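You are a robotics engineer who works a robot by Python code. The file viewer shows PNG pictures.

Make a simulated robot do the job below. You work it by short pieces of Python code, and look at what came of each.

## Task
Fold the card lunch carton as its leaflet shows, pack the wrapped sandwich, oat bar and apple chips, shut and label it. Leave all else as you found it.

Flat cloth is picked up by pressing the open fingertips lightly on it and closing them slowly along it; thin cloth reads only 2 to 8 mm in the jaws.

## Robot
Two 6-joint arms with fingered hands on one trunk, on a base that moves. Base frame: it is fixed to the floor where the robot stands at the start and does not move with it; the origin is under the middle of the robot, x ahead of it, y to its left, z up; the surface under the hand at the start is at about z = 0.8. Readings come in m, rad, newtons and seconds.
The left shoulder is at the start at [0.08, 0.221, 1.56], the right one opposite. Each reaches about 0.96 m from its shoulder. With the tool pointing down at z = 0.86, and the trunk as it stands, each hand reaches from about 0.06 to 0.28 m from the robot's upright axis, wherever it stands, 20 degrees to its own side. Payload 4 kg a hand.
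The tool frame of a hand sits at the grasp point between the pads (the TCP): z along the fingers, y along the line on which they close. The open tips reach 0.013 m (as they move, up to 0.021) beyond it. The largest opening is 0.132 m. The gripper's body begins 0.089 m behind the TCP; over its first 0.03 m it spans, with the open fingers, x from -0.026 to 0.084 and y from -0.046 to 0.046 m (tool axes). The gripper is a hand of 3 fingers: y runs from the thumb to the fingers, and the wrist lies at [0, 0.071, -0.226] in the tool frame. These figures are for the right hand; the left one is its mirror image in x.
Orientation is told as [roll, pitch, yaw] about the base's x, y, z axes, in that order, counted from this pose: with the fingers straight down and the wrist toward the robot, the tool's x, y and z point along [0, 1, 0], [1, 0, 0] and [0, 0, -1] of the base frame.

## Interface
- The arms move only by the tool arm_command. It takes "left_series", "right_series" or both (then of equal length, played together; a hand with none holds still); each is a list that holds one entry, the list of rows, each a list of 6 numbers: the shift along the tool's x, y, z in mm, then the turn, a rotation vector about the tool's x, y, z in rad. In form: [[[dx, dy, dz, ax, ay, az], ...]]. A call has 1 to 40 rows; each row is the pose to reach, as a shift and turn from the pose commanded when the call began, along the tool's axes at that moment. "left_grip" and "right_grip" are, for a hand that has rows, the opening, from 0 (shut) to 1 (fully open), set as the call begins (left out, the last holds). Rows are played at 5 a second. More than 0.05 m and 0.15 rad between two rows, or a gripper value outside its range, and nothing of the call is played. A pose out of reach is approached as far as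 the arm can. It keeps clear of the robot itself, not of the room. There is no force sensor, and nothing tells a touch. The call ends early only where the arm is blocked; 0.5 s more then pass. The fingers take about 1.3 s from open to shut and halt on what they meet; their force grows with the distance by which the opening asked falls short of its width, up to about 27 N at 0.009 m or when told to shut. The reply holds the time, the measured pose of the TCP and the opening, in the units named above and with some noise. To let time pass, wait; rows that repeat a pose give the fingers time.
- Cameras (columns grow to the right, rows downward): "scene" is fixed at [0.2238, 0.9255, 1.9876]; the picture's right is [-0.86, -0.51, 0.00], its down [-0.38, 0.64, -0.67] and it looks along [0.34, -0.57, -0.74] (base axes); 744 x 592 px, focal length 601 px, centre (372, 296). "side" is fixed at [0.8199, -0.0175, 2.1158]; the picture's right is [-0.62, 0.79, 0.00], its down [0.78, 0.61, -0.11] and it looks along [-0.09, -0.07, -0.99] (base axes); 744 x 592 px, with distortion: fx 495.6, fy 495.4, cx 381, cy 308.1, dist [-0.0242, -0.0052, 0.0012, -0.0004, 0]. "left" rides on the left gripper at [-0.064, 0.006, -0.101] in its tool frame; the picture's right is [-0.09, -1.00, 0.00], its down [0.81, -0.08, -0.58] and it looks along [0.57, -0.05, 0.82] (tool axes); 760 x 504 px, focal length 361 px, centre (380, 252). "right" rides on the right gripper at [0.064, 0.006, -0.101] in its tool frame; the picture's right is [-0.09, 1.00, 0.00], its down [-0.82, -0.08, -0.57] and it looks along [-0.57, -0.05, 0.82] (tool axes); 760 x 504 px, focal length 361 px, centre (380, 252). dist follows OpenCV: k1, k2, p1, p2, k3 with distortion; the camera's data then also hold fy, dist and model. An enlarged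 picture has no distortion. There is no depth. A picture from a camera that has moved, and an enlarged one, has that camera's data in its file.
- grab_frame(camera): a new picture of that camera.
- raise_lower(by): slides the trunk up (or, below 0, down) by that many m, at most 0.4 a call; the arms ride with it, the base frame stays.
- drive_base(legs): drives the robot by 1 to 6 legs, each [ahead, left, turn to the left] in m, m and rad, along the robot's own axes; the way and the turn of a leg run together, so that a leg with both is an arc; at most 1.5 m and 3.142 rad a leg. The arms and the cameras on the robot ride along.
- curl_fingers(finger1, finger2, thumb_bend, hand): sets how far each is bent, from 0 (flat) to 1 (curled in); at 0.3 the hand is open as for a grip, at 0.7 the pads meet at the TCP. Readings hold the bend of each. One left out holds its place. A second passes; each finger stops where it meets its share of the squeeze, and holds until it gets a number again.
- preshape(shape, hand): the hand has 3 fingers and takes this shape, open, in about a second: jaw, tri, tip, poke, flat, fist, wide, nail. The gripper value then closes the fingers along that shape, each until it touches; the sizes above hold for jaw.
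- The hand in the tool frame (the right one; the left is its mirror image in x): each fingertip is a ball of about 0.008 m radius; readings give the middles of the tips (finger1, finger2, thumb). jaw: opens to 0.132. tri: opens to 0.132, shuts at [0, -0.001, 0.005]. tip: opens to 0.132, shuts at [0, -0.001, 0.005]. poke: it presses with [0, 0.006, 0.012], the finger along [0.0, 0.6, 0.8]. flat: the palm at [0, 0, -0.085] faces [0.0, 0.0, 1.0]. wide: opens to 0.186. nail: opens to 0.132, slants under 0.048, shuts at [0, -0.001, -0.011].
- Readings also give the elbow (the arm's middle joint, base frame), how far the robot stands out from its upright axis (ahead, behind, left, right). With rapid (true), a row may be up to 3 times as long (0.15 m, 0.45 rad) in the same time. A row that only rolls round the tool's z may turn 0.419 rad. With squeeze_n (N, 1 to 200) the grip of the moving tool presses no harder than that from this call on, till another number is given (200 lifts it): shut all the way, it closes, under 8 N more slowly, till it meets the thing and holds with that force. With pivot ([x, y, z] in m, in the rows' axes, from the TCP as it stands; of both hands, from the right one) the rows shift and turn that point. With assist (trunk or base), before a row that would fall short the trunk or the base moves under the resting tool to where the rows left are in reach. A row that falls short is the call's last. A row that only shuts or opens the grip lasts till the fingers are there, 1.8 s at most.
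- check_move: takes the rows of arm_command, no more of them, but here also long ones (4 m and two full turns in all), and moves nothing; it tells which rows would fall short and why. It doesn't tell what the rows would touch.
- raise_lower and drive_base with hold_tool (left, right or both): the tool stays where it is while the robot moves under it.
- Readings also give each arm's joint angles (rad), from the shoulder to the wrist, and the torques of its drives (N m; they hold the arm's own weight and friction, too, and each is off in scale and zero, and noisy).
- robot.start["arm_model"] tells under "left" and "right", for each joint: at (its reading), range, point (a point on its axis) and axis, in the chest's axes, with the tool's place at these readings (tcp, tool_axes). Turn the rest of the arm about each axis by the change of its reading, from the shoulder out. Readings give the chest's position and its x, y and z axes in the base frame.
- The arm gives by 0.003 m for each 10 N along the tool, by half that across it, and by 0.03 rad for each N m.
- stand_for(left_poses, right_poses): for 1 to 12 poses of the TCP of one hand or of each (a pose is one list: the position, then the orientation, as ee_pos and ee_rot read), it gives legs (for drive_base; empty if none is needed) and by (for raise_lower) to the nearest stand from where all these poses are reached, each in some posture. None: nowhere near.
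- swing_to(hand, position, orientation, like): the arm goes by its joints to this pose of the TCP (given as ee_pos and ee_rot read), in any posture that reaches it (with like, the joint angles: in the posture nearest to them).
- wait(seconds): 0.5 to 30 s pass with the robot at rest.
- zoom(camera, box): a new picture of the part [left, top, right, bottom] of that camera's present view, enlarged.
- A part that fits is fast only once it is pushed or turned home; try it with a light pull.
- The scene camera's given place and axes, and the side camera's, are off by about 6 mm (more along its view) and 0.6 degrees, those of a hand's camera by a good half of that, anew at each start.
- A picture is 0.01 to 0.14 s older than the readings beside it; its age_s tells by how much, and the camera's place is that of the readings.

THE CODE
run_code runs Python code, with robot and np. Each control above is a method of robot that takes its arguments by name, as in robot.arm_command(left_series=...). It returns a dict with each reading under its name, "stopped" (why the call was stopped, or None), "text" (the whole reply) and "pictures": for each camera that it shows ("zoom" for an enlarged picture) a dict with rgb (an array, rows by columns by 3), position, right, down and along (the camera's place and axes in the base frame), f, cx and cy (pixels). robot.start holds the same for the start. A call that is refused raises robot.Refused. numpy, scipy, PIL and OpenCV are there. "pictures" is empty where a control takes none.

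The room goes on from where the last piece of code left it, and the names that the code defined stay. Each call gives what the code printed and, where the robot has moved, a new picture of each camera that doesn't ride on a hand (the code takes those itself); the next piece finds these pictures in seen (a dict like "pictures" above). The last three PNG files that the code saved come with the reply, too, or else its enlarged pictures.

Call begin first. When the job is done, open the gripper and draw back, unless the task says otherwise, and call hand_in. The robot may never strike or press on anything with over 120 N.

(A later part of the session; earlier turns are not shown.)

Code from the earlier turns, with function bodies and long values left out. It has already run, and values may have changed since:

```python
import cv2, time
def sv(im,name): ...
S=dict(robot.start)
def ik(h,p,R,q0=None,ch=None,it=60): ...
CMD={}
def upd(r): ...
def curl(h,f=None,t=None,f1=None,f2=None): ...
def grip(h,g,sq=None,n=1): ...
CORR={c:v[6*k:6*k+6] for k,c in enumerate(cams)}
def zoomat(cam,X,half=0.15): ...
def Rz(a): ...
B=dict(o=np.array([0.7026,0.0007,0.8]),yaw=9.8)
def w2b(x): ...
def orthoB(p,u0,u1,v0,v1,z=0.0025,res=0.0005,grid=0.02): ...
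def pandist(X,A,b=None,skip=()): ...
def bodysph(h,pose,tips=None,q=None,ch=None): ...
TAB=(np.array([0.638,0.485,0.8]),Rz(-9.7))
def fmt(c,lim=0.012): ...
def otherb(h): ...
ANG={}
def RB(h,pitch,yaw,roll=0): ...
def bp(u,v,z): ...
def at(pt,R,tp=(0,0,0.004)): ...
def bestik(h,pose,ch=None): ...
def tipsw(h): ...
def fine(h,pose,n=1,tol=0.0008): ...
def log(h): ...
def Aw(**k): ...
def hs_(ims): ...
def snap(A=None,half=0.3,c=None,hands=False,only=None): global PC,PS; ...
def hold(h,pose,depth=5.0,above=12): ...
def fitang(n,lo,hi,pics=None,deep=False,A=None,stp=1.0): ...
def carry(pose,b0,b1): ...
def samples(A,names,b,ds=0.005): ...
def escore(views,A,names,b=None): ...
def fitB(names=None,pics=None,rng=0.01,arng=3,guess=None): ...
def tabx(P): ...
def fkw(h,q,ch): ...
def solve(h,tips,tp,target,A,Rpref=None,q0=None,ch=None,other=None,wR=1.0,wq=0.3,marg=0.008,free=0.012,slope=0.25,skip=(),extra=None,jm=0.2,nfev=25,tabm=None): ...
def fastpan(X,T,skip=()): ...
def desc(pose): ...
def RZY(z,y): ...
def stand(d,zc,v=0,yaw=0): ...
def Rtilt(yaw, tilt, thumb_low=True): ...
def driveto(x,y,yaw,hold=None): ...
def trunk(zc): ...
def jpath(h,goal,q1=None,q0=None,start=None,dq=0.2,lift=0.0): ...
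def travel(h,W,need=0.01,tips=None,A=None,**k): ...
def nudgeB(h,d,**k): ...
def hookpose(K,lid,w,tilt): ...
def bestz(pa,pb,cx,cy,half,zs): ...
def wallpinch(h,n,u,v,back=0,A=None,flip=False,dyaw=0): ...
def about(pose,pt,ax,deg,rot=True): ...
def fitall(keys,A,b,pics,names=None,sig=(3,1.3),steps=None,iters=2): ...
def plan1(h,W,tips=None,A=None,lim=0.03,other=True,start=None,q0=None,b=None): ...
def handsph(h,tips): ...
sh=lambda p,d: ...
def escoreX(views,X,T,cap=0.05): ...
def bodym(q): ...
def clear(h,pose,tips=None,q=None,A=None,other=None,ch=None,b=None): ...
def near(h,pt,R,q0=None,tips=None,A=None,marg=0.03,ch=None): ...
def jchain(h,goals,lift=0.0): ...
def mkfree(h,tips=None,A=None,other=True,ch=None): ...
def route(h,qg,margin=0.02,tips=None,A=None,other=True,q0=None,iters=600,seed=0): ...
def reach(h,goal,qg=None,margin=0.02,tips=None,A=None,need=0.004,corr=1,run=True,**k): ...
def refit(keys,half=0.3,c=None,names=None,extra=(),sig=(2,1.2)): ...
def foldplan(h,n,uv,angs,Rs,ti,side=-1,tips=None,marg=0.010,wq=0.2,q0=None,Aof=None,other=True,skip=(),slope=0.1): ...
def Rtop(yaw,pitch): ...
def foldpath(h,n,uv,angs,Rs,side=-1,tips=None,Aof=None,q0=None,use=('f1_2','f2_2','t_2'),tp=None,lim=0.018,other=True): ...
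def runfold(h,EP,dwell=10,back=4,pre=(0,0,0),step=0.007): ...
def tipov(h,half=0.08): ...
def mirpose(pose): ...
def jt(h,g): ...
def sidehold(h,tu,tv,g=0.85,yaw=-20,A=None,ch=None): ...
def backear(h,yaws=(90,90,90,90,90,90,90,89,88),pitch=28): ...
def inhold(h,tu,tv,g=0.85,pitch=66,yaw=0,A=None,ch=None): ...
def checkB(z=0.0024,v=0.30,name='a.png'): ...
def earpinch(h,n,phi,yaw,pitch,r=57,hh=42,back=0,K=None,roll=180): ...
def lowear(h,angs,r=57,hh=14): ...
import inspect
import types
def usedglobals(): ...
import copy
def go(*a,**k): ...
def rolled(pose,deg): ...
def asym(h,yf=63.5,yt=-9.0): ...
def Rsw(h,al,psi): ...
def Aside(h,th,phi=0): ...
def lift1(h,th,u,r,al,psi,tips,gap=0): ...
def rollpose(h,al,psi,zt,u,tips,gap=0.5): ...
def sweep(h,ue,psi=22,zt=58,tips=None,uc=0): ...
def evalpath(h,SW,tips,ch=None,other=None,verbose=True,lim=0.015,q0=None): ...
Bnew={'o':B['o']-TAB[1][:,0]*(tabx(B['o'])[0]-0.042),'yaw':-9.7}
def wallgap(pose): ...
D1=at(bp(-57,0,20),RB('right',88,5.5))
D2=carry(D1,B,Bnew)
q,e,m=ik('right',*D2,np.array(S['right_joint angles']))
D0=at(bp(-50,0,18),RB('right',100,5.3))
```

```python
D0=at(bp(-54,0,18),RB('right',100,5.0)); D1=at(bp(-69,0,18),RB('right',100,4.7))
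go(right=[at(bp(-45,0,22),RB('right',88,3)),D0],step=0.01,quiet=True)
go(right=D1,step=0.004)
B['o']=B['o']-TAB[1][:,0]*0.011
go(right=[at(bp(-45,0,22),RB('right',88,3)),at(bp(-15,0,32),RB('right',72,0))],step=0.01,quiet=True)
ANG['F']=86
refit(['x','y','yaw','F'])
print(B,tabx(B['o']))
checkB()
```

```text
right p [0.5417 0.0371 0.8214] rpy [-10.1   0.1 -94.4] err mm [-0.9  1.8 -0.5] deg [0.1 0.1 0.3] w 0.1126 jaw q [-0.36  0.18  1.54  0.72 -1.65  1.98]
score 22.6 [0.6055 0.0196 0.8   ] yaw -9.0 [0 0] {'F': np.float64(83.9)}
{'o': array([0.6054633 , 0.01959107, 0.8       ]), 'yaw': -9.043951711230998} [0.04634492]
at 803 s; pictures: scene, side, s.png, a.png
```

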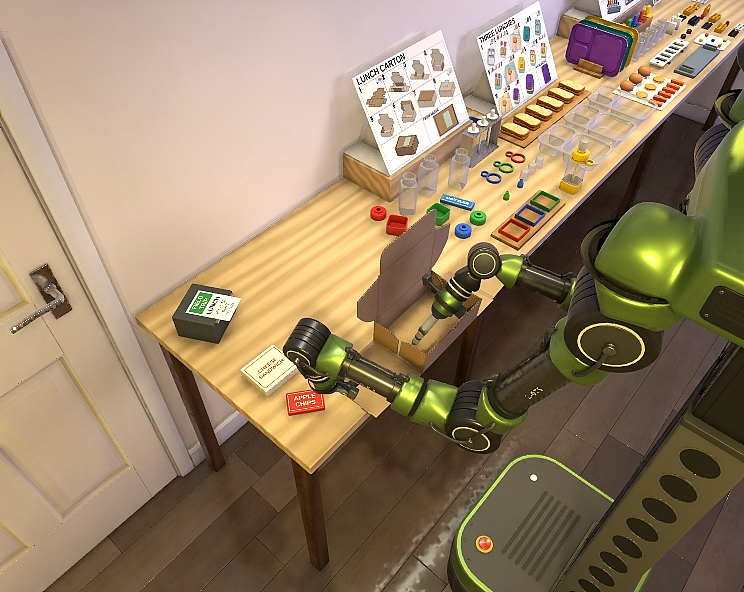

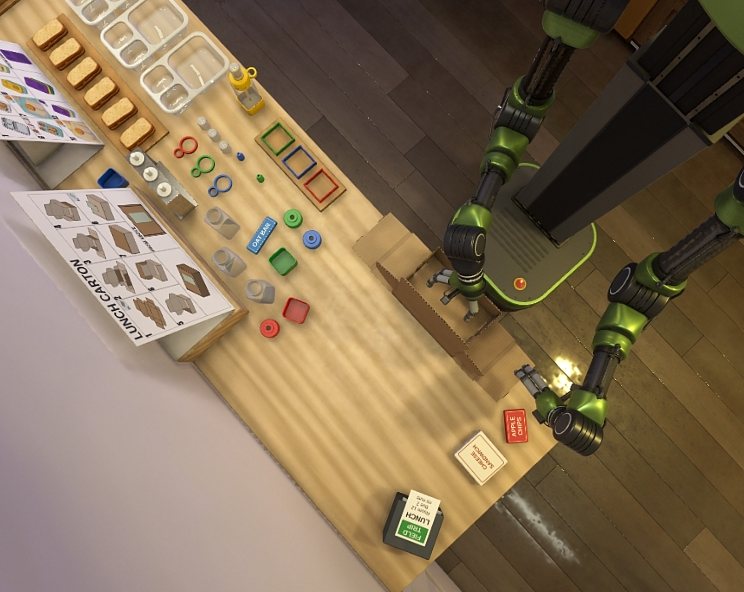

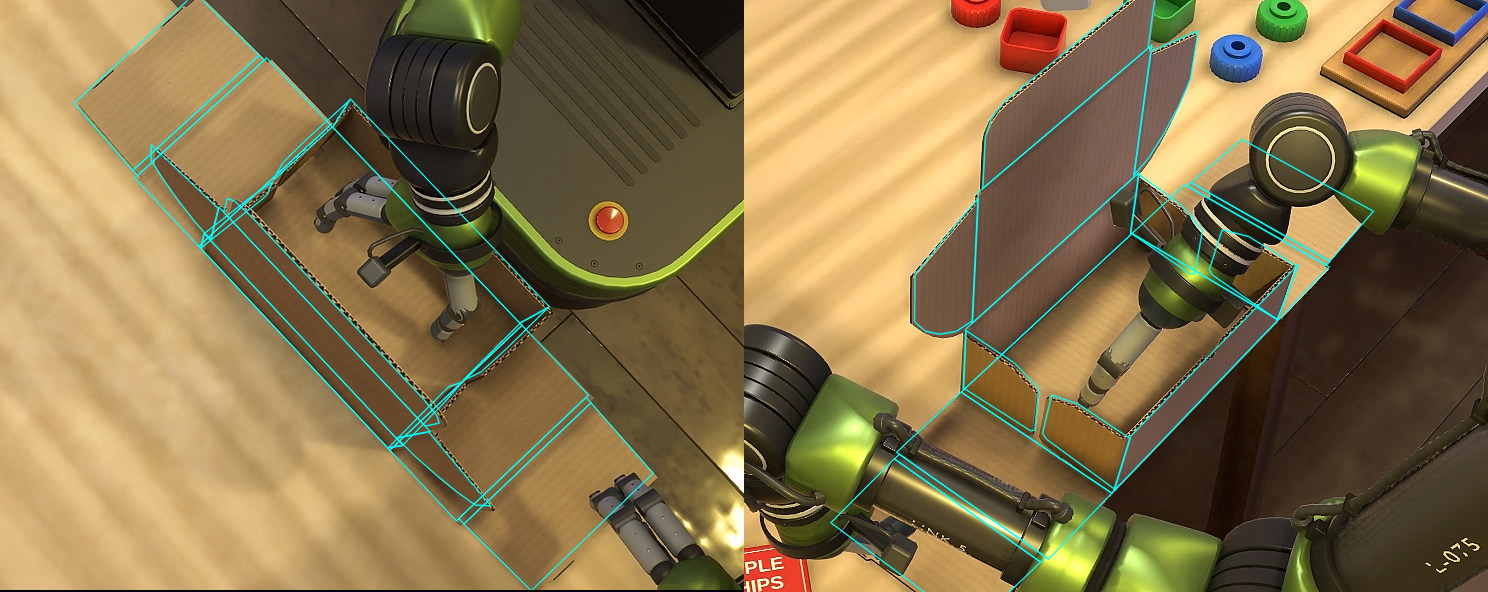

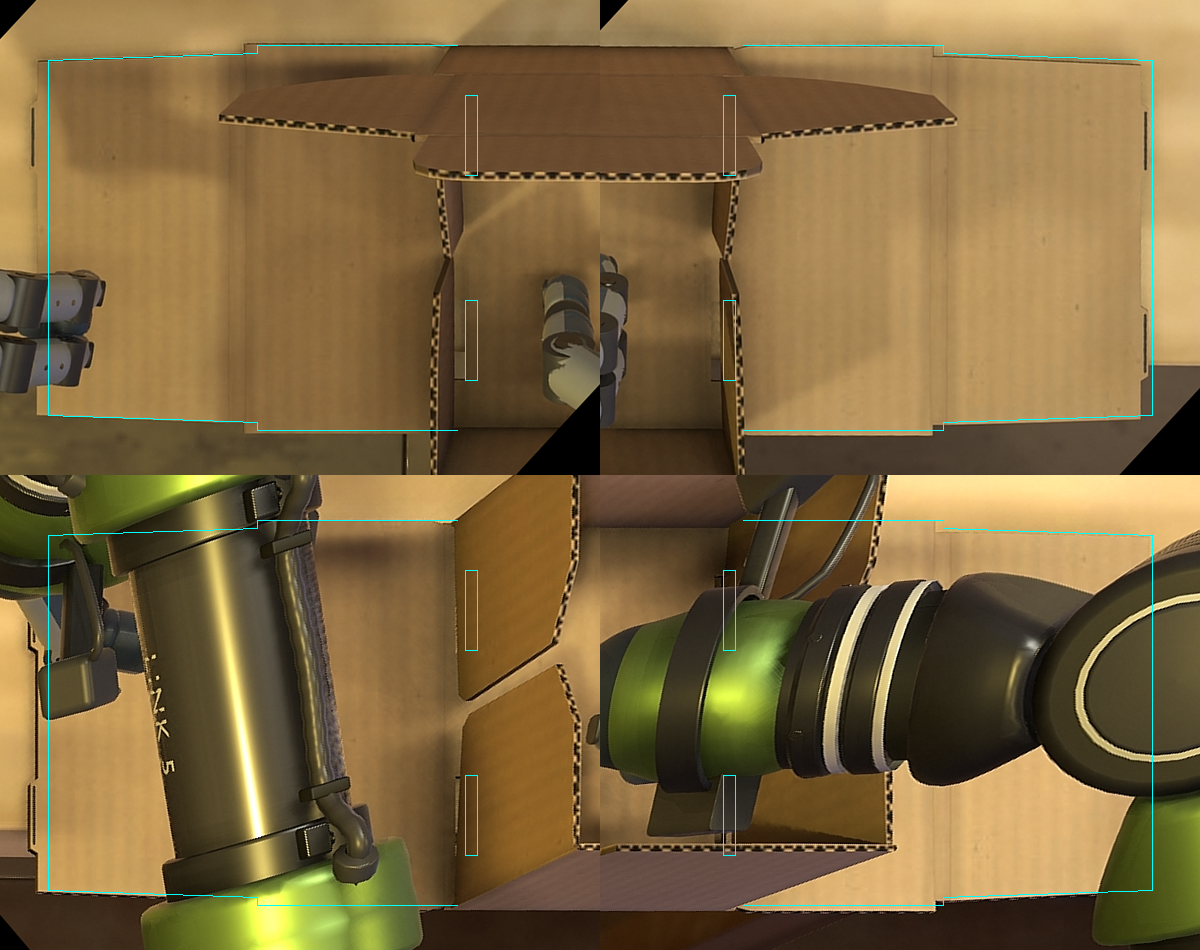

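```python
B['o']=B['o']+Rz(B['yaw'])@np.array([-0.0007,0.0047,0])
grip('right',0.25)
HI,qHI=inhold('right',5,-22,0.25,72,0)
plan1('right',[sh(HI,(0,0,12))])
SW=sweep('left',-69)
X,r,l=bodysph('right',HI,jt('right',0.25),qHI)
for p,A,t in SW[8::2]: print(t,fmt(clear('right',HI,jt('right',0.25),qHI,A),0.03),'||',fmt(clear('left',p,asym('left'),bestik('left',p)[0],A,(X,r,l)),0.04))
FP=foldpath('left','F',(-77-55,50),[76,84,88,92],[Rsw('left',45,45)]*4,other=(X,r,l))
```

```text
right grip 0.25 [[0.0118, 0.0218, 0.0044], [-0.0123, 0.0217, 0.0049], [0.0001, -0.0219, 0.0031]] [0.62, 0.62, 0.61] 0.0295 None
right hold e0 m0.69 [[17.0, -72.0, 17.0], [-6.0, -72.0, 10.0], [5.0, -22.0, 10.0]] [-0.3  0.1  1.7  0.5 -1.3  1.7] base:-1(t_2) table:2(t_2) eKR:10(f1_1) eFR:12(f2_0) lid:14(cam)
r e0 m0.66 dq0.02 [-0.3  0.1  1.7  0.5 -1.4  1.7] base:12(f2_2) eKR:13(f1_1) lid:14(cam) eFR:14(f2_0) table:14(f2_2) F:27(f2_0)
th83 base:-1(t_2) table:2(t_2) eKR:10(f1_1) eFR:12(f2_0) lid:14(cam) || iL:0(f1_2) SL:14(t_2) pL:19(t_2) table:19(t_0) eFL:24(t_2) eKL:27(t_2)
al10 phi22 r41 base:-1(t_2) table:2(t_2) eKR:10(f1_1) eFR:12(f2_0) lid:14(cam) || iL:0(f1_2) SL:1(t_2) eFL:6(t_2) eKL:6(t_2) pL:16(t_2) table:23(t_0)
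al30 phi54 r42 base:-1(t_2) table:2(t_2) eKR:10(f1_1) eFR:12(f2_0) lid:14(cam) || iL:0(f1_2) SL:1(t_2) eFL:6(t_2) eKL:6(t_2) pL:16(t_2)
al50 phi83 r47 base:-1(t_2) table:2(t_2) eKR:10(f1_1) eFR:12(f2_0) lid:14(cam) iL:29(t_0) || iL:0(f1_2) SL:1(t_2) eFL:6(t_2) eKL:6(t_2) pL:16(t_2)
al70 phi107 r55 base:-1(t_2) table:2(t_2) eKR:10(f1_1) eFR:12(f2_0) lid:14(cam) iL:19(t_0) || iL:0(f1_2) SL:1(t_2) eFL:6(t_2) eKL:6(t_2) pL:15(t_2) other:34(f1_2)
al88 phi125 r64 base:-1(t_2) table:2(t_2) eKR:10(f1_1) eFR:12(f2_0) lid:14(cam) || iL:0(f1_2) SL:1(t_2) eFL:6(t_2) eKL:6(t_2) pL:12(t_2) other:27(f1_2) F:37(cam)
76 e0 m0.48 p[-112   53   50] z[ 0.71 -0.5  -0.5 ] y[ 0.   -0.71  0.71] [-0.6 -0.5  2.1 -0.4 -1.2 -0.4] F:0(f2_2) | rest 7(f2_1)
84 e0 m0.48 p[-104   53   54] z[ 0.71 -0.5  -0.5 ] y[ 0.   -0.71  0.71] [-0.5 -0.5  2.1 -0.4 -1.2 -0.4] F:0(f2_2) | rest 11(f2_1)
88 e0 m0.48 p[-100   53   56] z[ 0.71 -0.5  -0.5 ] y[ 0.   -0.71  0.71] [-0.5 -0.5  2.1 -0.4 -1.2 -0.4] F:0(f2_2) | rest 12(f2_1)
92 e0 m0.48 p[-96  53  57] z[ 0.71 -0.5  -0.5 ] y[ 0.   -0.71  0.71] [-0.5 -0.5  2.1 -0.4 -1.2 -0.4] F:0(f2_2) | rest 14(f2_1)
at 805 s; pictures: scene, side
```

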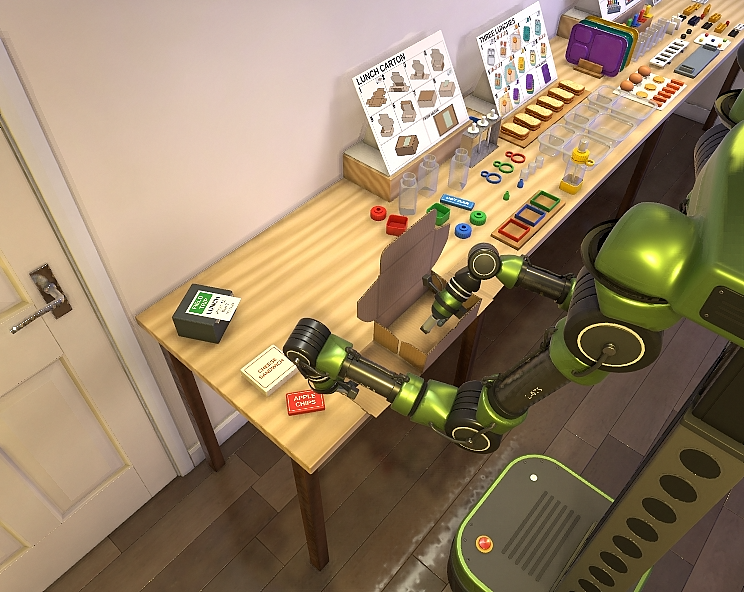

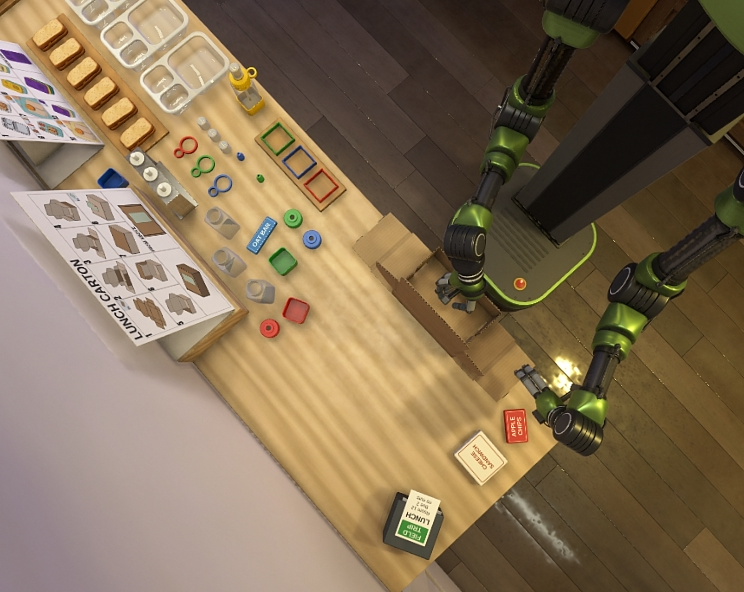

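```python
hold('right',HI,depth=8)
FP=foldpath('left','F',(-77-55,75),[72,84,88,92],[Rsw('left',40,20)]*4)
reach('left',FP[0][0],FP[0][2]); fine('left',FP[0][0],2)
go(left=[a[0] for a in FP[1:]],step=0.003)
snap(Aw(F=91),half=0.17,c=bp(-50,60,40)); print(fitang('F',80,96,deep=True,A=Aw(F=91))); log('right')
```

```text
right p [ 0.6007 -0.023   0.8285] rpy [ 17.1  -5.2 -99.2] err mm [-1.3 -0.8  0.2] deg [-0.2 -0.2 -0.2] w 0.0331 jaw q [-0.32  0.05  1.73  0.52 -1.35  1.74]
cmd z 8.3 meas 19.8 tips [[16.1, -67.2, 21.2], [-6.7, -69.6, 12.9], [3.5, -21.0, 15.0]] tq [ 0.27  0.93 -2.02 -0.85 -1.03  0.22]
72 e0 m0.50 p[-118   78   47] z[ 0.34 -0.72 -0.6 ] y[ 0.   -0.64  0.77] [-0.1 -0.4  2.1  0.1 -1.4 -1.2] F:0(f2_1) | rest 0(f2_1)
84 e0 m0.50 p[-105   78   54] z[ 0.34 -0.72 -0.6 ] y[ 0.   -0.64  0.77] [-0.1 -0.3  2.1  0.1 -1.5 -1.2] F:-0(f2_2) | rest 3(f2_1)
88 e0 m0.51 p[-101   78   56] z[ 0.34 -0.72 -0.6 ] y[ 0.   -0.64  0.77] [-0.1 -0.3  2.1  0.1 -1.5 -1.2] F:0(f2_2) | rest 5(f2_1)
92 e0 m0.51 p[-97  78  57] z[ 0.34 -0.72 -0.6 ] y[ 0.   -0.64  0.77] [-0.1 -0.3  2.1  0.1 -1.5 -1.2] F:0(f2_2) | rest 7(f2_1)
l e0 m0.05 dq0.05 [-0.1 -0.4  2.1  0.1 -1.4 -1.2] F:14(f2_2) eFL:24(f2_1)
left p [0.5019 0.1214 0.8472] rpy [ 19.9 -49.8 -99. ] err mm [0.6 1.  0.6] deg [ 0.2  0.  -0. ] w 0.0 jaw q [-0.1  -0.37  2.08  0.11 -1.43 -1.21]
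left p [0.5012 0.1206 0.847 ] rpy [ 19.8 -50.1 -98.8] err mm [-0.1  0.2  0.4] deg [-0.1  0.2  0.1] w 0.0 jaw q [-0.1  -0.37  2.07  0.11 -1.43 -1.21]
left p [0.5194 0.1198 0.8563] rpy [ 19.4 -50.1 -98.6] err mm [-2.5  2.7 -1.1] deg [-0.   0.4 -0. ] w 0.0 jaw q [-0.08 -0.31  2.06  0.12 -1.48 -1.22]
F = 92.0 score 9.94 next 7.13
92.0
cmd z 8.3 meas 21.1 tips [[15.9, -71.4, 22.2], [-7.1, -71.4, 13.5], [3.9, -22.1, 15.6]] tq [-3.43  0.65 -2.9   0.29 -0.92  0.28]
at 820 s; pictures: scene, side, s.png
```

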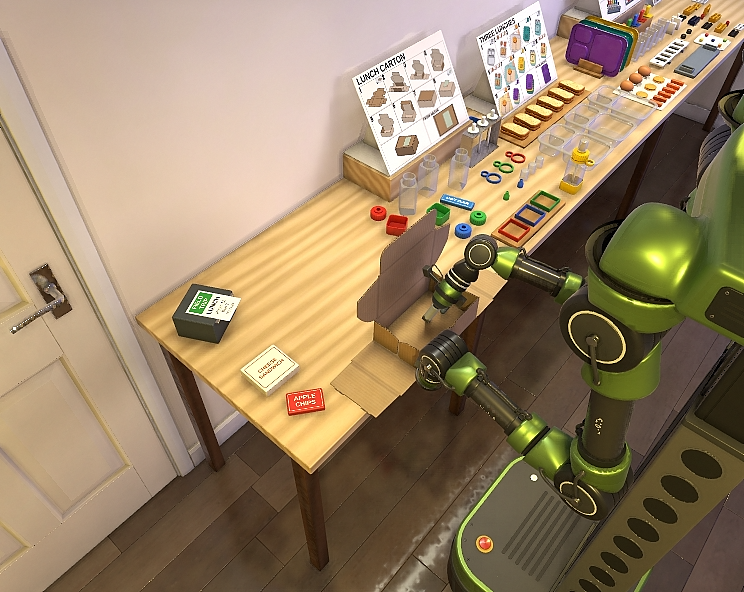

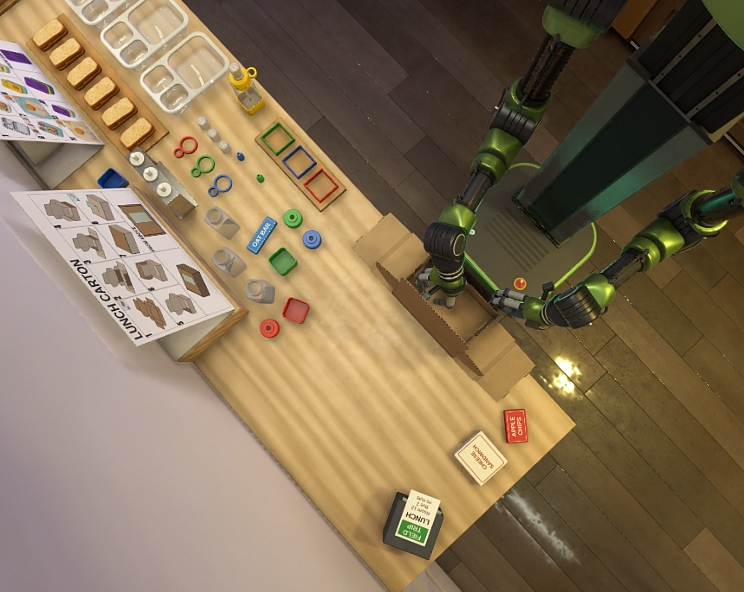

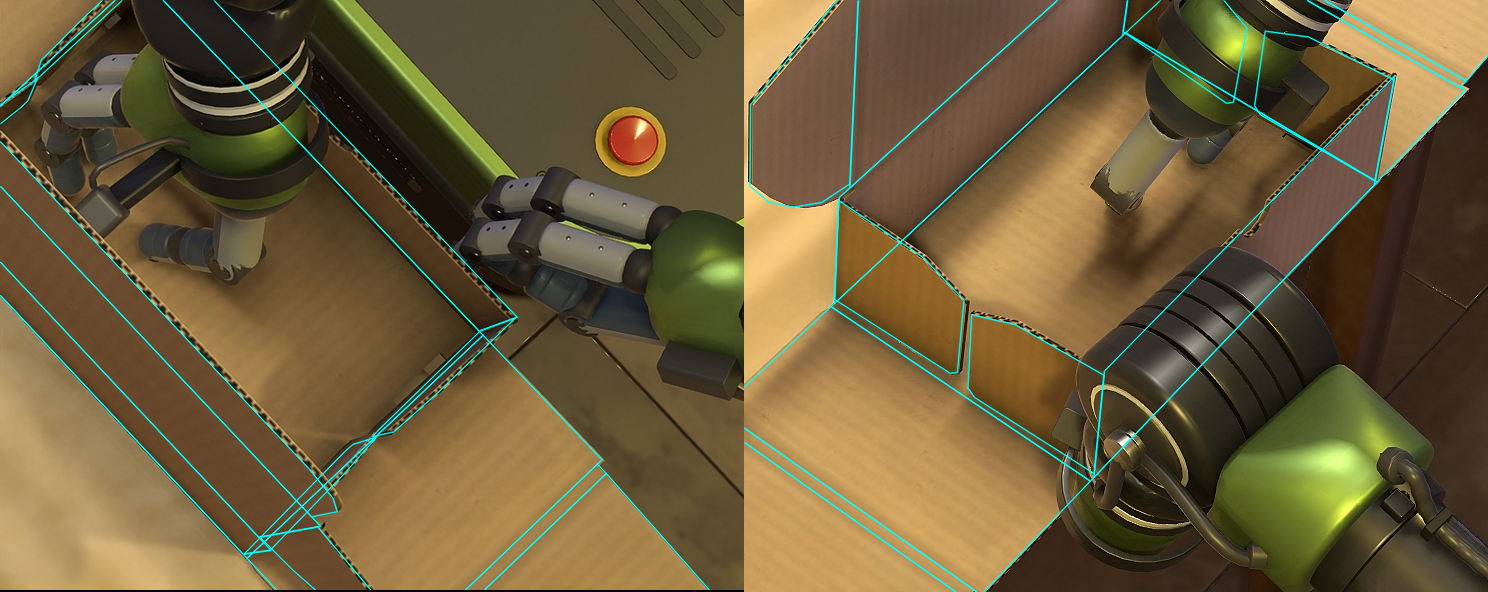

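```python
upd(robot.wait(seconds=5))
go(left=[FP[0][0],sh(FP[0][0],(-15,110,10))],step=0.012)
ANG['F']=89
grip('left',0.85,200)
curl('left',f=0.36,t=0.70)
snap(half=0.17,c=bp(-30,60,40)); print(fitang('F',80,96,deep=True,stp=0.5))
SW=sweep('left',-69,tips=S['left_fingertips'])
res=evalpath('left',SW,S['left_fingertips'],other=otherb('left'))
```

```text
left p [0.502  0.2326 0.855 ] rpy [ 19.7 -50.1 -98.7] err mm [-1.8  1.2 -1.6] deg [-0.   0.2  0.1] w 0.0 jaw q [ 0.36 -0.38  2.1   0.22 -1.53 -1.65]
left grip 0.85 [[-0.0122, 0.0627, 0.0051], [0.0127, 0.0625, 0.0055], [-0.0008, -0.0651, 0.0047]] [0.37, 0.37, 0.36] 0.112 None
left curl [[-0.0122, 0.0627, 0.0051], [0.0121, 0.0644, 0.0062], [0.0002, -0.0085, 0.0051]] [0.36, 0.36, 0.7] 0.0588 None
F = 93.0 score 11.58 next 7.97
93.0
th0 e0 m0.63 [-71. 251. -74.] [ 0.7  0.2  0.7  0.8 -1.4 -2.3] iL:1(f2_1) table:7(f2_2)
th8 e0 m0.58 [-71. 253. -53.] [ 0.7  0.2  0.8  0.8 -1.4 -2.2] iL:0(f2_2) table:10(f2_2)
th18 e0 m0.51 [-71. 251. -31.] [ 0.7  0.1  1.   0.8 -1.5 -2.1] iL:2(f2_2)
th30 e0 m0.45 [-71. 246.  -4.] [ 0.7  0.1  1.2  0.8 -1.6 -2. ] iL:3(f1_2)
th42 e0 m0.40 [-71. 234.  23.] [ 0.7  0.   1.3  0.8 -1.6 -1.9] iL:3(f1_2)
th54 e0 m0.38 [-71. 216.  45.] [ 0.6 -0.   1.4  0.8 -1.6 -1.9] iL:3(f1_2)
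th64 e0 m0.43 [-46. 195.  58.] [ 0.5 -0.   1.4  0.9 -1.6 -1.8] iL:0(f1_2)
th74 e0 m0.48 [-17. 173.  67.] [ 0.5  0.   1.4  0.9 -1.5 -1.7] iL:-0(f1_2)
th83 e0 m0.52 [ -2. 152.  71.] [ 0.4  0.   1.4  0.9 -1.5 -1.6] iL:-0(f1_2) SL:13(t_2)
al0 phi5 r42 e0 m0.57 [ -2. 132.  66.] [ 0.3  0.   1.4  0.9 -1.4 -1.6] iL:0(f1_2) SL:1(t_2) eFL:3(t_2) eKL:6(t_2)
al10 phi21 r40 e0 m0.57 [ -2. 131.  67.] [ 0.3 -0.   1.6  0.7 -1.4 -1.5] iL:0(f1_2) SL:1(t_2) eFL:3(t_2) eKL:6(t_2)
al20 phi38 r39 e0 m0.55 [ -2. 129.  68.] [ 0.2 -0.   1.7  0.5 -1.5 -1.5] iL:0(f1_2) SL:1(t_2) eFL:3(t_2) eKL:6(t_2)
al30 phi54 r40 e0 m0.53 [ -2. 127.  68.] [ 0.2 -0.1  1.8  0.3 -1.5 -1.4] iL:0(f1_2) SL:1(t_2) eFL:3(t_2) eKL:6(t_2)
al40 phi69 r42 e0 m0.50 [ -2. 126.  68.] [ 0.1 -0.1  1.9  0.1 -1.5 -1.3] iL:0(f1_2) SL:1(t_2) eFL:3(t_2) eKL:6(t_2)
al50 phi83 r45 e0 m0.45 [ -2. 124.  67.] [-0.  -0.1  1.9 -0.1 -1.6 -1.3] iL:0(f1_2) SL:1(t_2) eFL:4(t_2) eKL:7(t_2)
al60 phi96 r49 e0 m0.39 [ -2. 122.  66.] [-0.1 -0.   1.9 -0.2 -1.6 -1.2] iL:1(f1_2) SL:1(t_2) eFL:4(t_2) eKL:7(t_2)
al70 phi107 r53 e0 m0.34 [ -2. 121.  65.] [-0.3 -0.   1.9 -0.4 -1.7 -1.2] iL:0(f1_2) SL:1(t_2) eFL:4(t_2) eKL:7(t_2)
al80 phi118 r58 e0 m0.28 [ -2. 120.  64.] [-0.4  0.   1.9 -0.6 -1.7 -1.2] iL:1(f1_2) SL:1(t_2) eFL:4(t_2) eKL:7(t_2) pL:14(t_2)
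al88 phi125 r62 e0 m0.23 [ -2. 119.  63.] [-0.4  0.   1.8 -0.8 -1.8 -1.2] iL:0(f1_2) SL:1(t_2) eFL:4(t_2) eKL:7(t_2) pL:12(t_2)
at 831 s; pictures: scene, side, s.png
```

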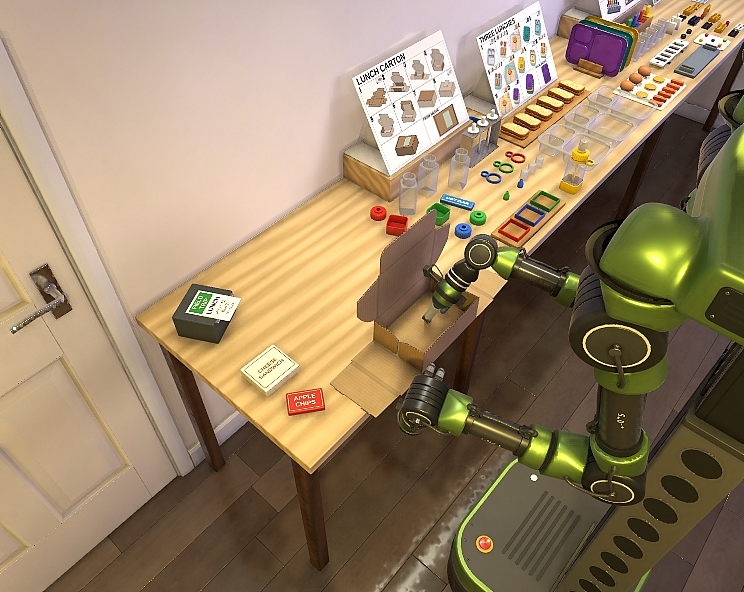

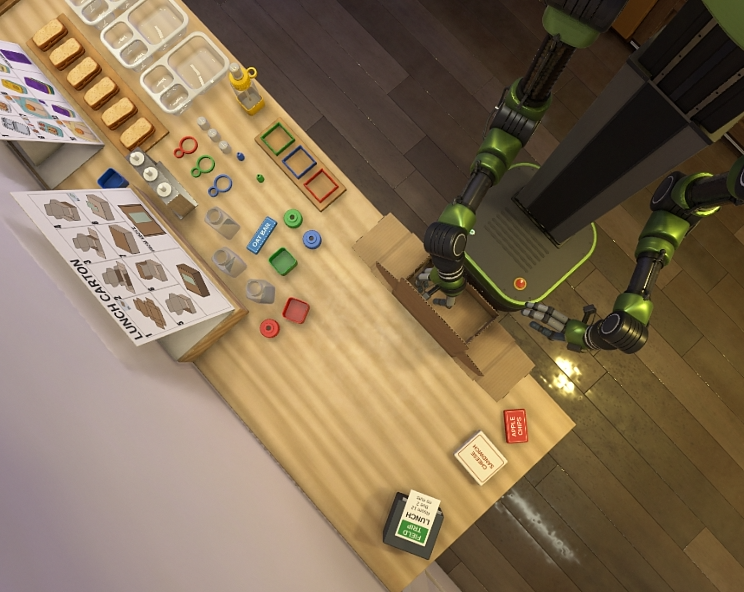

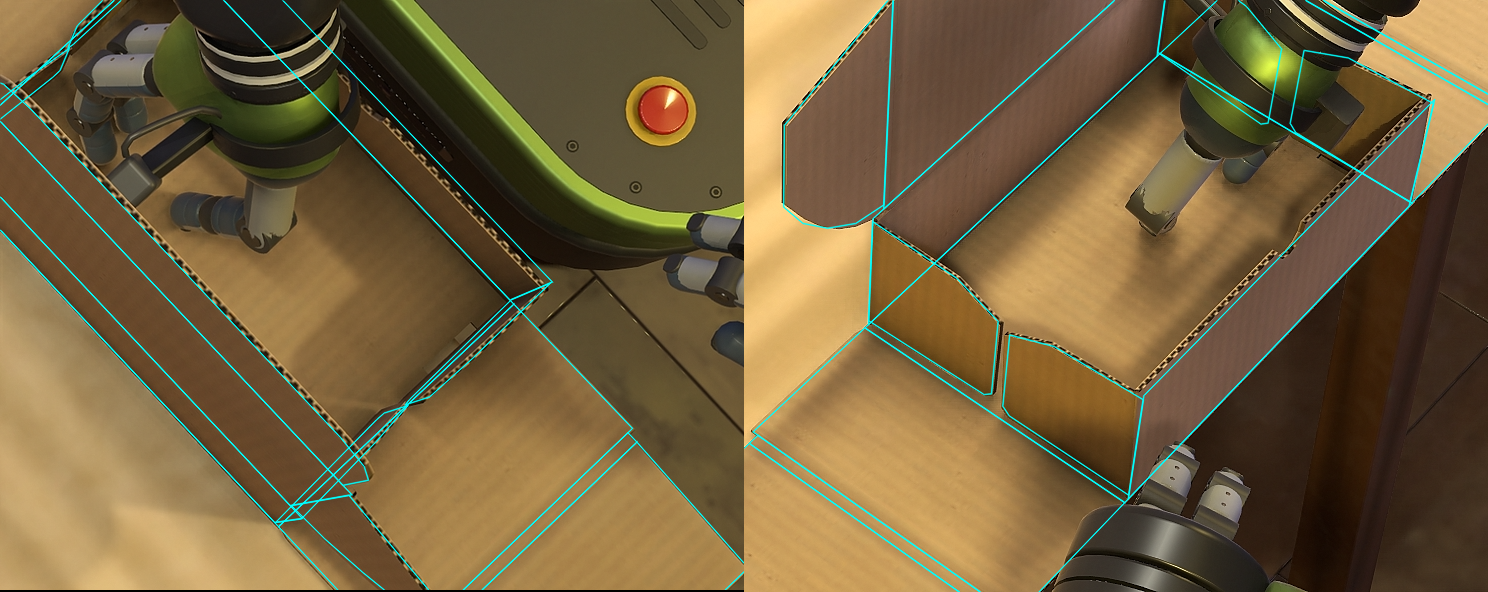

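```python
def orth(cam,u0,u1,v0,v1,z,res=0.0002,lines=(),vl=()):
    p=zoomat(cam,bp((u0+u1)/2,(v0+v1)/2,z),max(u1-u0,v1-v0)/2000*1.25)
    im=orthoB(p,u0/1000,u1/1000,v0/1000,v1/1000,z=z/1000,res=res,grid=0).copy()
    for u in lines:
        y=int(round((u1-u)/1000/res)); 
        for x in range(0,im.shape[1],24): cv2.line(im,(x,y),(x+8,y),(0,255,255),1)
    for v in vl:
        x=int(round((v1-v)/1000/res))
        for y in range(0,im.shape[0],24): cv2.line(im,(x,y),(x,y+8),(0,255,255),1)
    return im
ims=[orth(c,-95,95,30,150,80.2,0.00025,lines=(-77,77),vl=(114.7,)) for c in('side','scene')]
ims.append(orth('side',-95,95,30,150,2.4,0.00025,lines=(-77,77),vl=(114.7,)))
sv(hs_(ims),'a.png')
```

```text
at 831 s; pictures: a.png
```

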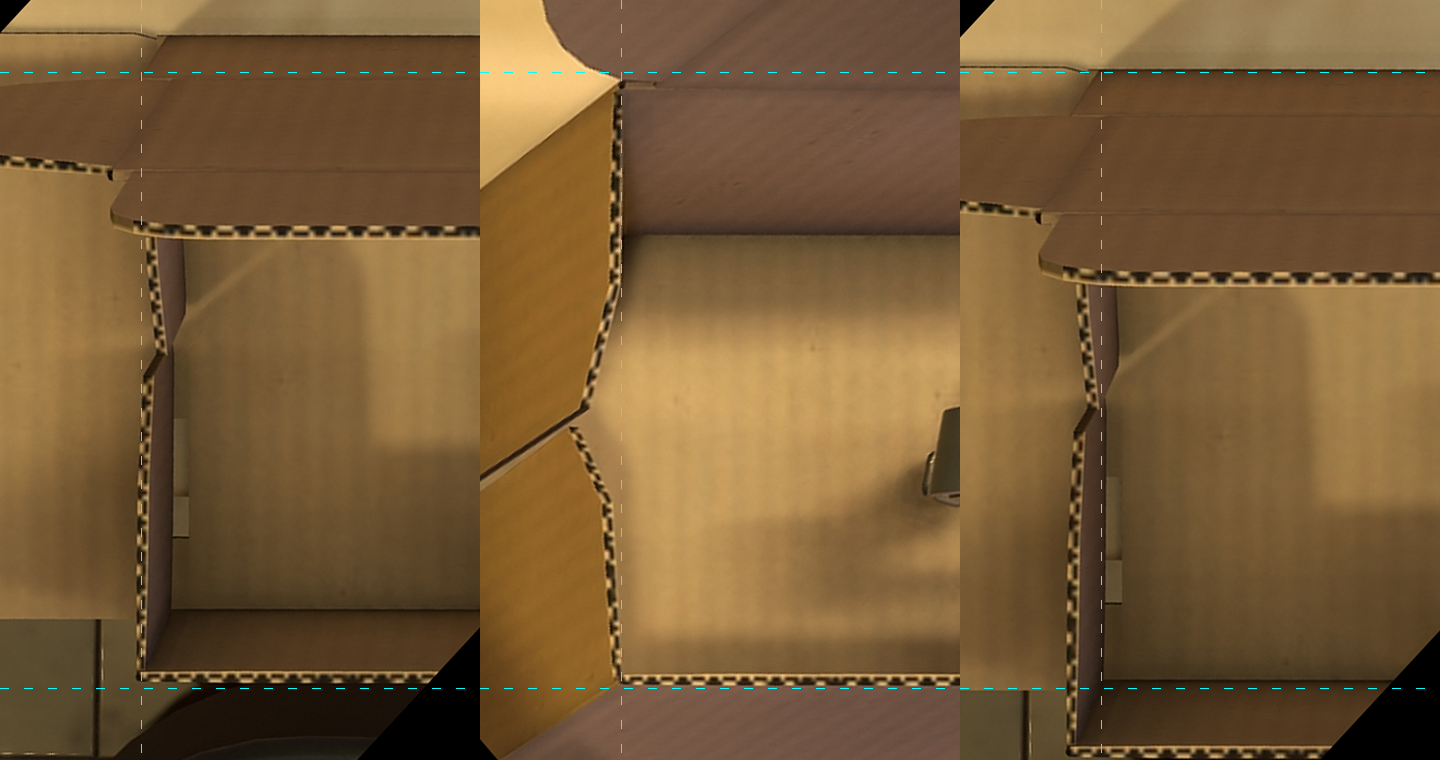

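```python
ANG['F']=91.2; ANG['K']=91.5
tl=S['left_fingertips']
def fingpose(u,z,al=70,psi=8,v=60): return at(bp(u,v,z),Rsw('left',al,psi),np.mean(tl[:2],0))
def gapto(pose,n,A):
    X,r,l=bodysph('left',pose,tl); return ((pandist(X,A)[n]-r).min()*1000)
for u in(-45,-50,-52,-54): print(u,gapto(fingpose(u,62),'F',Aw(F=89.2)))
for u in(45,50,52,54,56): print(u,gapto(fingpose(u,62,psi=20),'K',Aw(K=89.5)),fmt(clear('left',fingpose(u,62,psi=20),tl,bestik('left',fingpose(u,62,psi=20))[0],None,otherb('left')),0.02))
p=fingpose(-50,62); q,e,m=bestik('left',p); print(e,m,fmt(clear('left',p,tl,q,None,otherb('left')),0.03))
```

```text
-45 8.032517096086618
-50 3.3164724014754006
-52 1.316667353456747
-54 -0.6831376945618025
45 11.825544436977443 eKL:5(t_2) K:10(f2_2) lid:13(f2_2)
50 6.825734821656624 K:5(f2_2) eKL:5(t_2) lid:8(f2_2) wL:16(tag)
52 4.825810975528237 K:3(f2_2) eKL:5(t_2) lid:6(f2_2) wL:14(tag)
54 2.8258871293999532 K:1(f2_2) lid:4(f2_2) eKL:5(t_2) wL:12(tag)
56 0.8259632832715598 K:-1(f2_2) lid:2(f2_2) eKL:5(t_2) wL:10(tag)
4.5505527814152673e-07 0.18098527583532853 F:1(f1_2) eFL:4(t_2) SL:27(t_2) base:29(t_2) table:30(t_2)
at 831 s; pictures: none, as the robot has not moved
```

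```python
p0=fingpose(-25,130,v=66); p1=fingpose(-25,62,v=66)
reach('left',p0); fine('left',p0,1)
W=[p1,fingpose(-53,62,v=66)]
plan1('left',W)
go(left=p1,quiet=True); go(left=fingpose(-46,62,v=66),quiet=True); fine('left',fingpose(-46,62,v=66),2); go(left=W[1],step=0.003)
go(left=[p1,fingpose(48,62,psi=20,v=66)],quiet=True); fine('left',fingpose(48,62,psi=20,v=66),2); go(left=fingpose(57,62,psi=20,v=66),step=0.003)
go(left=[fingpose(10,62,psi=20,v=66),fingpose(-10,130,psi=20,v=66),fingpose(-100,140,al=40,psi=20,v=170)],quiet=True)
ims=[orth(c,-95,95,30,150,80.2,0.00025,lines=(-77,77),vl=(114.7,)) for c in('side','scene')]
ims.append(orth('side',-95,95,30,150,2.4,0.00025,lines=(-77,77),vl=(114.7,)))
sv(hs_(ims),'a.png')
```

```text
l e0 m0.02 dq0.04 [-0.2  0.1  2.  -0.4 -2.  -1.5] body:14(elbow) eFL:28(t_2)
left p [0.6023 0.1542 0.9108] rpy [  7.6 -19.8 -99. ] err mm [ 2.1 -0.2 -2.7] deg [ 0.2  0.3 -0.1] w 0.0588 fingers q [-0.2   0.09  1.96 -0.41 -1.99 -1.46]
left p [0.5978 0.1539 0.9129] rpy [  8.1 -20.  -99. ] err mm [-2.4 -0.5 -0.6] deg [-0.  -0.1  0.1] w 0.0588 fingers q [-0.21  0.08  1.98 -0.4  -2.   -1.45]
l e0 m0.05 dq0.04 [-0.2 -0.   1.9 -0.4 -1.8 -1.4] F:-2(f1_2) eFL:9(t_2) eKL:26(t_2) SL:27(t_2) table:29(t_2)
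left p [0.5794 0.1582 0.846 ] rpy [  8.1 -20.1 -99. ] err mm [0. 0. 0.] deg [0. 0. 0.] w 0.0588 fingers q [-0.22 -0.02  1.89 -0.38 -1.82 -1.37]
left p [0.5723 0.1579 0.846 ] rpy [  8.1 -20.  -99. ] err mm [-0.2 -0.9  0.5] deg [-0.  -0.1  0.1] w 0.0588 fingers q [-0.22 -0.03  1.9  -0.38 -1.83 -1.36]
left p [0.6699 0.144  0.8441] rpy [ 20.2 -20.3 -99.1] err mm [-1.2  1.  -1.2] deg [-0.3 -0.1  0. ] w 0.0588 fingers q [-0.2   0.1   1.72 -0.41 -1.61 -1.23]
left p [0.6766 0.1427 0.8448] rpy [ 19.9 -20.2 -99.1] err mm [-3.4  1.1 -0.5] deg [-0.2  0.1 -0. ] w 0.0588 fingers q [-0.19  0.12  1.7  -0.41 -1.61 -1.24]
at 850 s; pictures: scene, side, a.png
```

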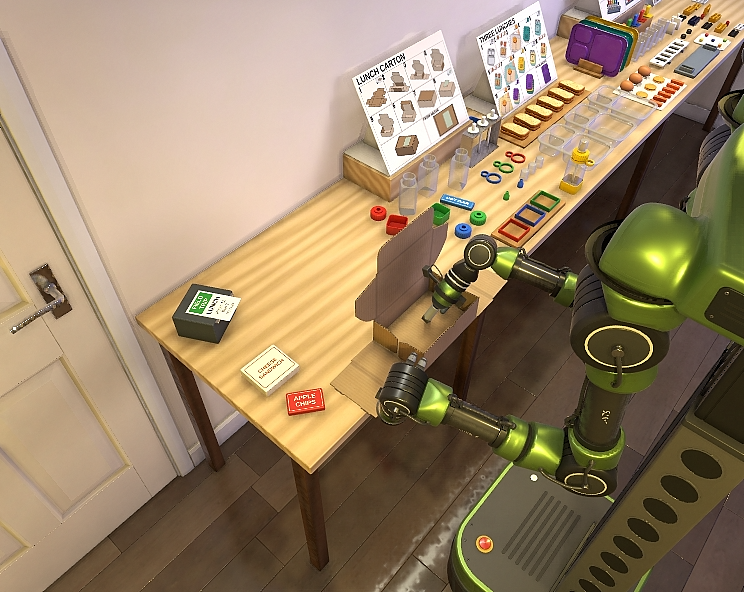

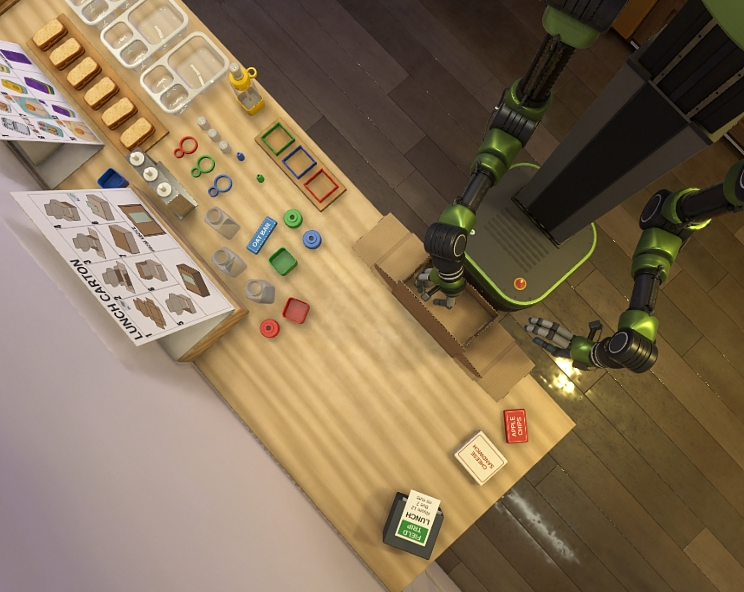

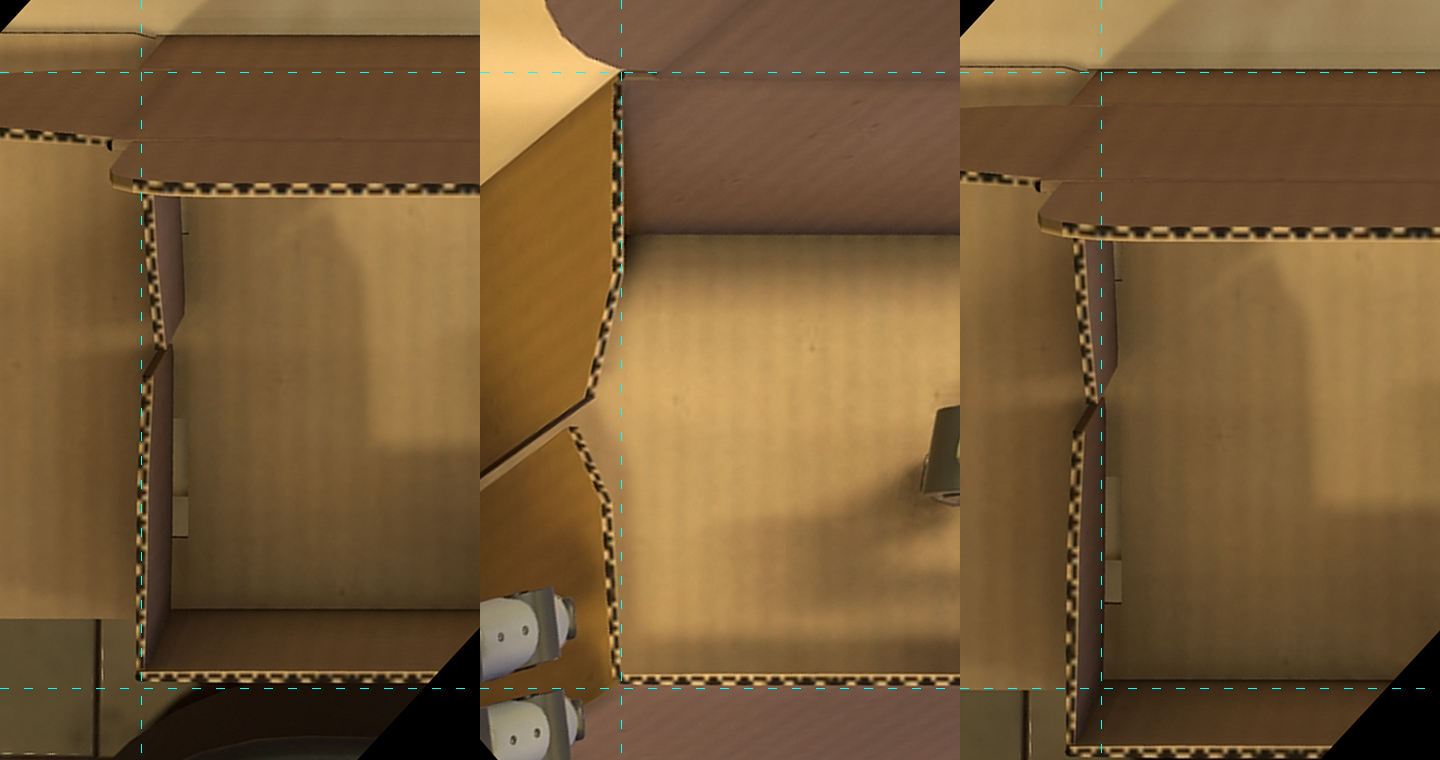

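```python
ANG['K']=89.7
tipov('left',0.06)
```

```text
at 850 s; pictures: 1003_zoom.png, 1004_zoom.png
```

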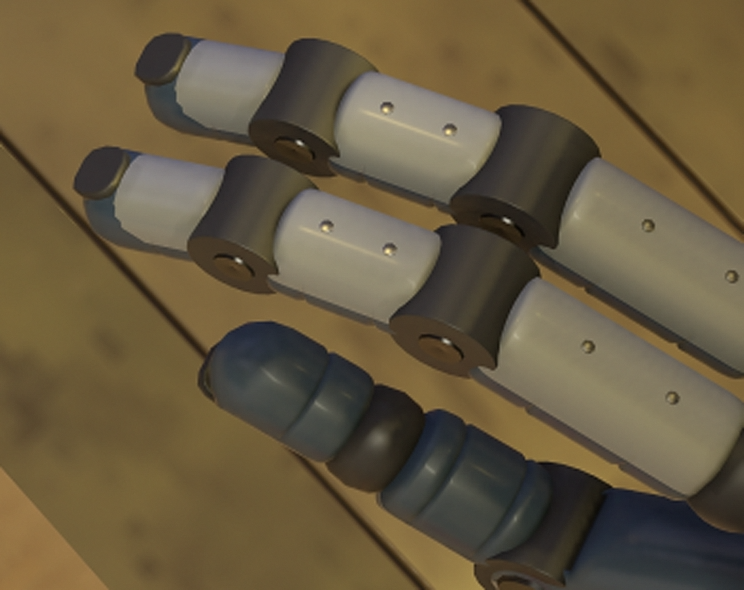

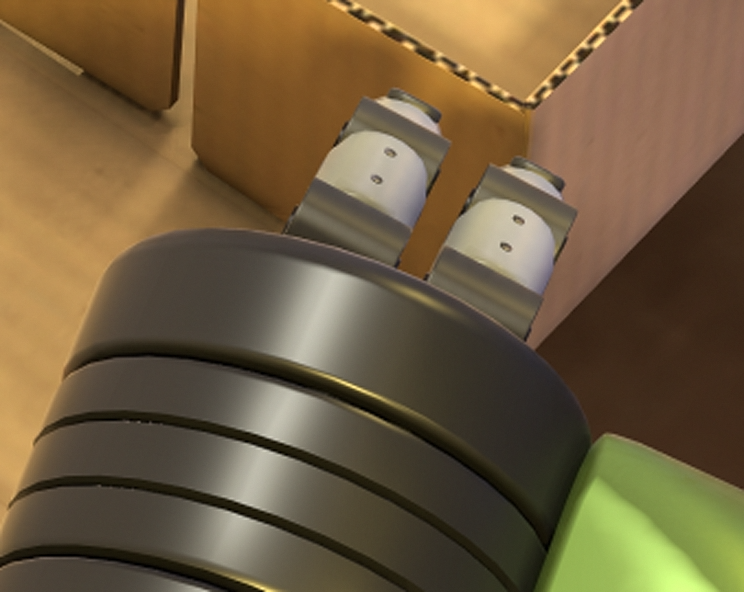

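```python
sv(tipov('left',0.06),'a.png'); print(w2b(tipsw('left'))*1000)
```

```text
[[-113.25599113  168.71026866  137.38051697]
 [ -90.35358771  174.54850812  143.05280731]
 [-101.2846664   218.47711234   84.56007913]]
at 850 s; pictures: a.png
```

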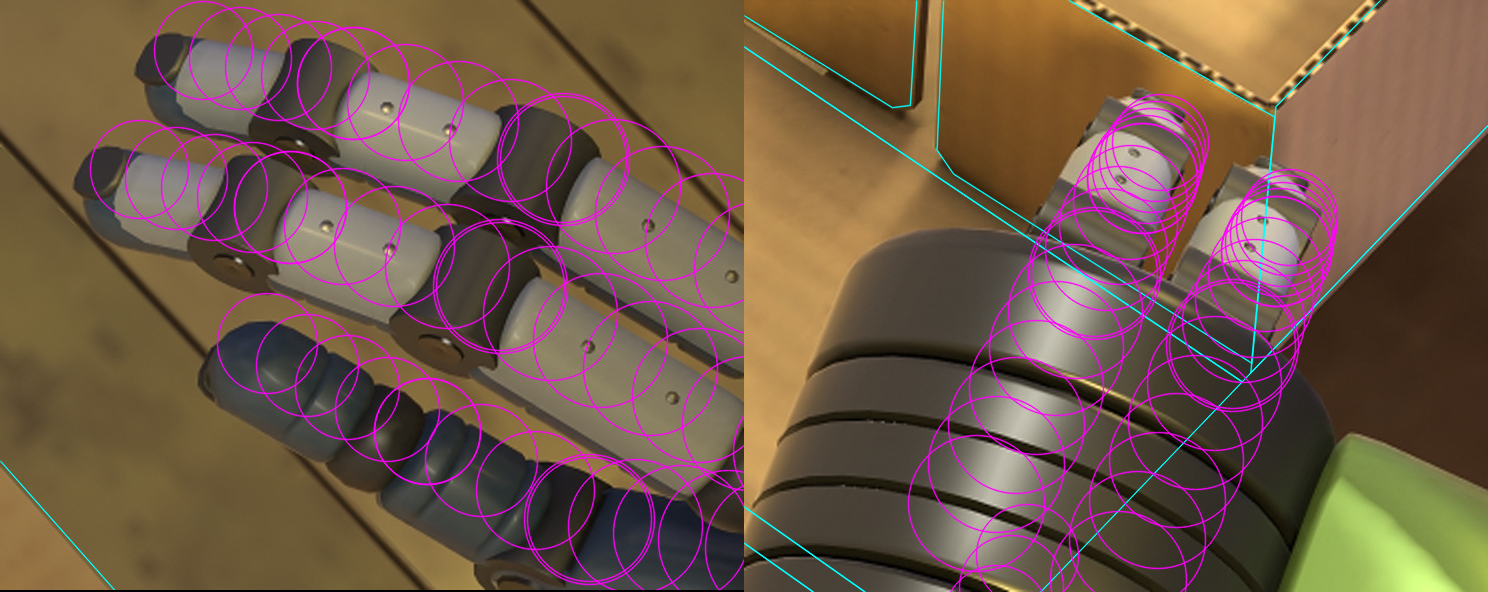

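```python
print(CORR)
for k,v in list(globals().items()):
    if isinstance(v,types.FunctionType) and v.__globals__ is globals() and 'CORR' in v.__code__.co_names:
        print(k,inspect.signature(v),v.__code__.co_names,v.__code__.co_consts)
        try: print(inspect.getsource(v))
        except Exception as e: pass
sv(tipov('right',0.07),'a.png')
```

```text
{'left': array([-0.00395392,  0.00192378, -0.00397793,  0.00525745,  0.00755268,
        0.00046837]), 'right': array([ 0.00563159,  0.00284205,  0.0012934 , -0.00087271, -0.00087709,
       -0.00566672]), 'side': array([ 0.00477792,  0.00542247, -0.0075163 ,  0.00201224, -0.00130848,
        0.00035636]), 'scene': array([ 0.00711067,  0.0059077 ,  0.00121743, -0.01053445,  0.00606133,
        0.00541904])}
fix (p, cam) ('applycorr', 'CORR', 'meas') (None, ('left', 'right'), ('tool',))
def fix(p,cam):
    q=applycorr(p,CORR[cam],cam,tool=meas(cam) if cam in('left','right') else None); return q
at 850 s; pictures: a.png
```

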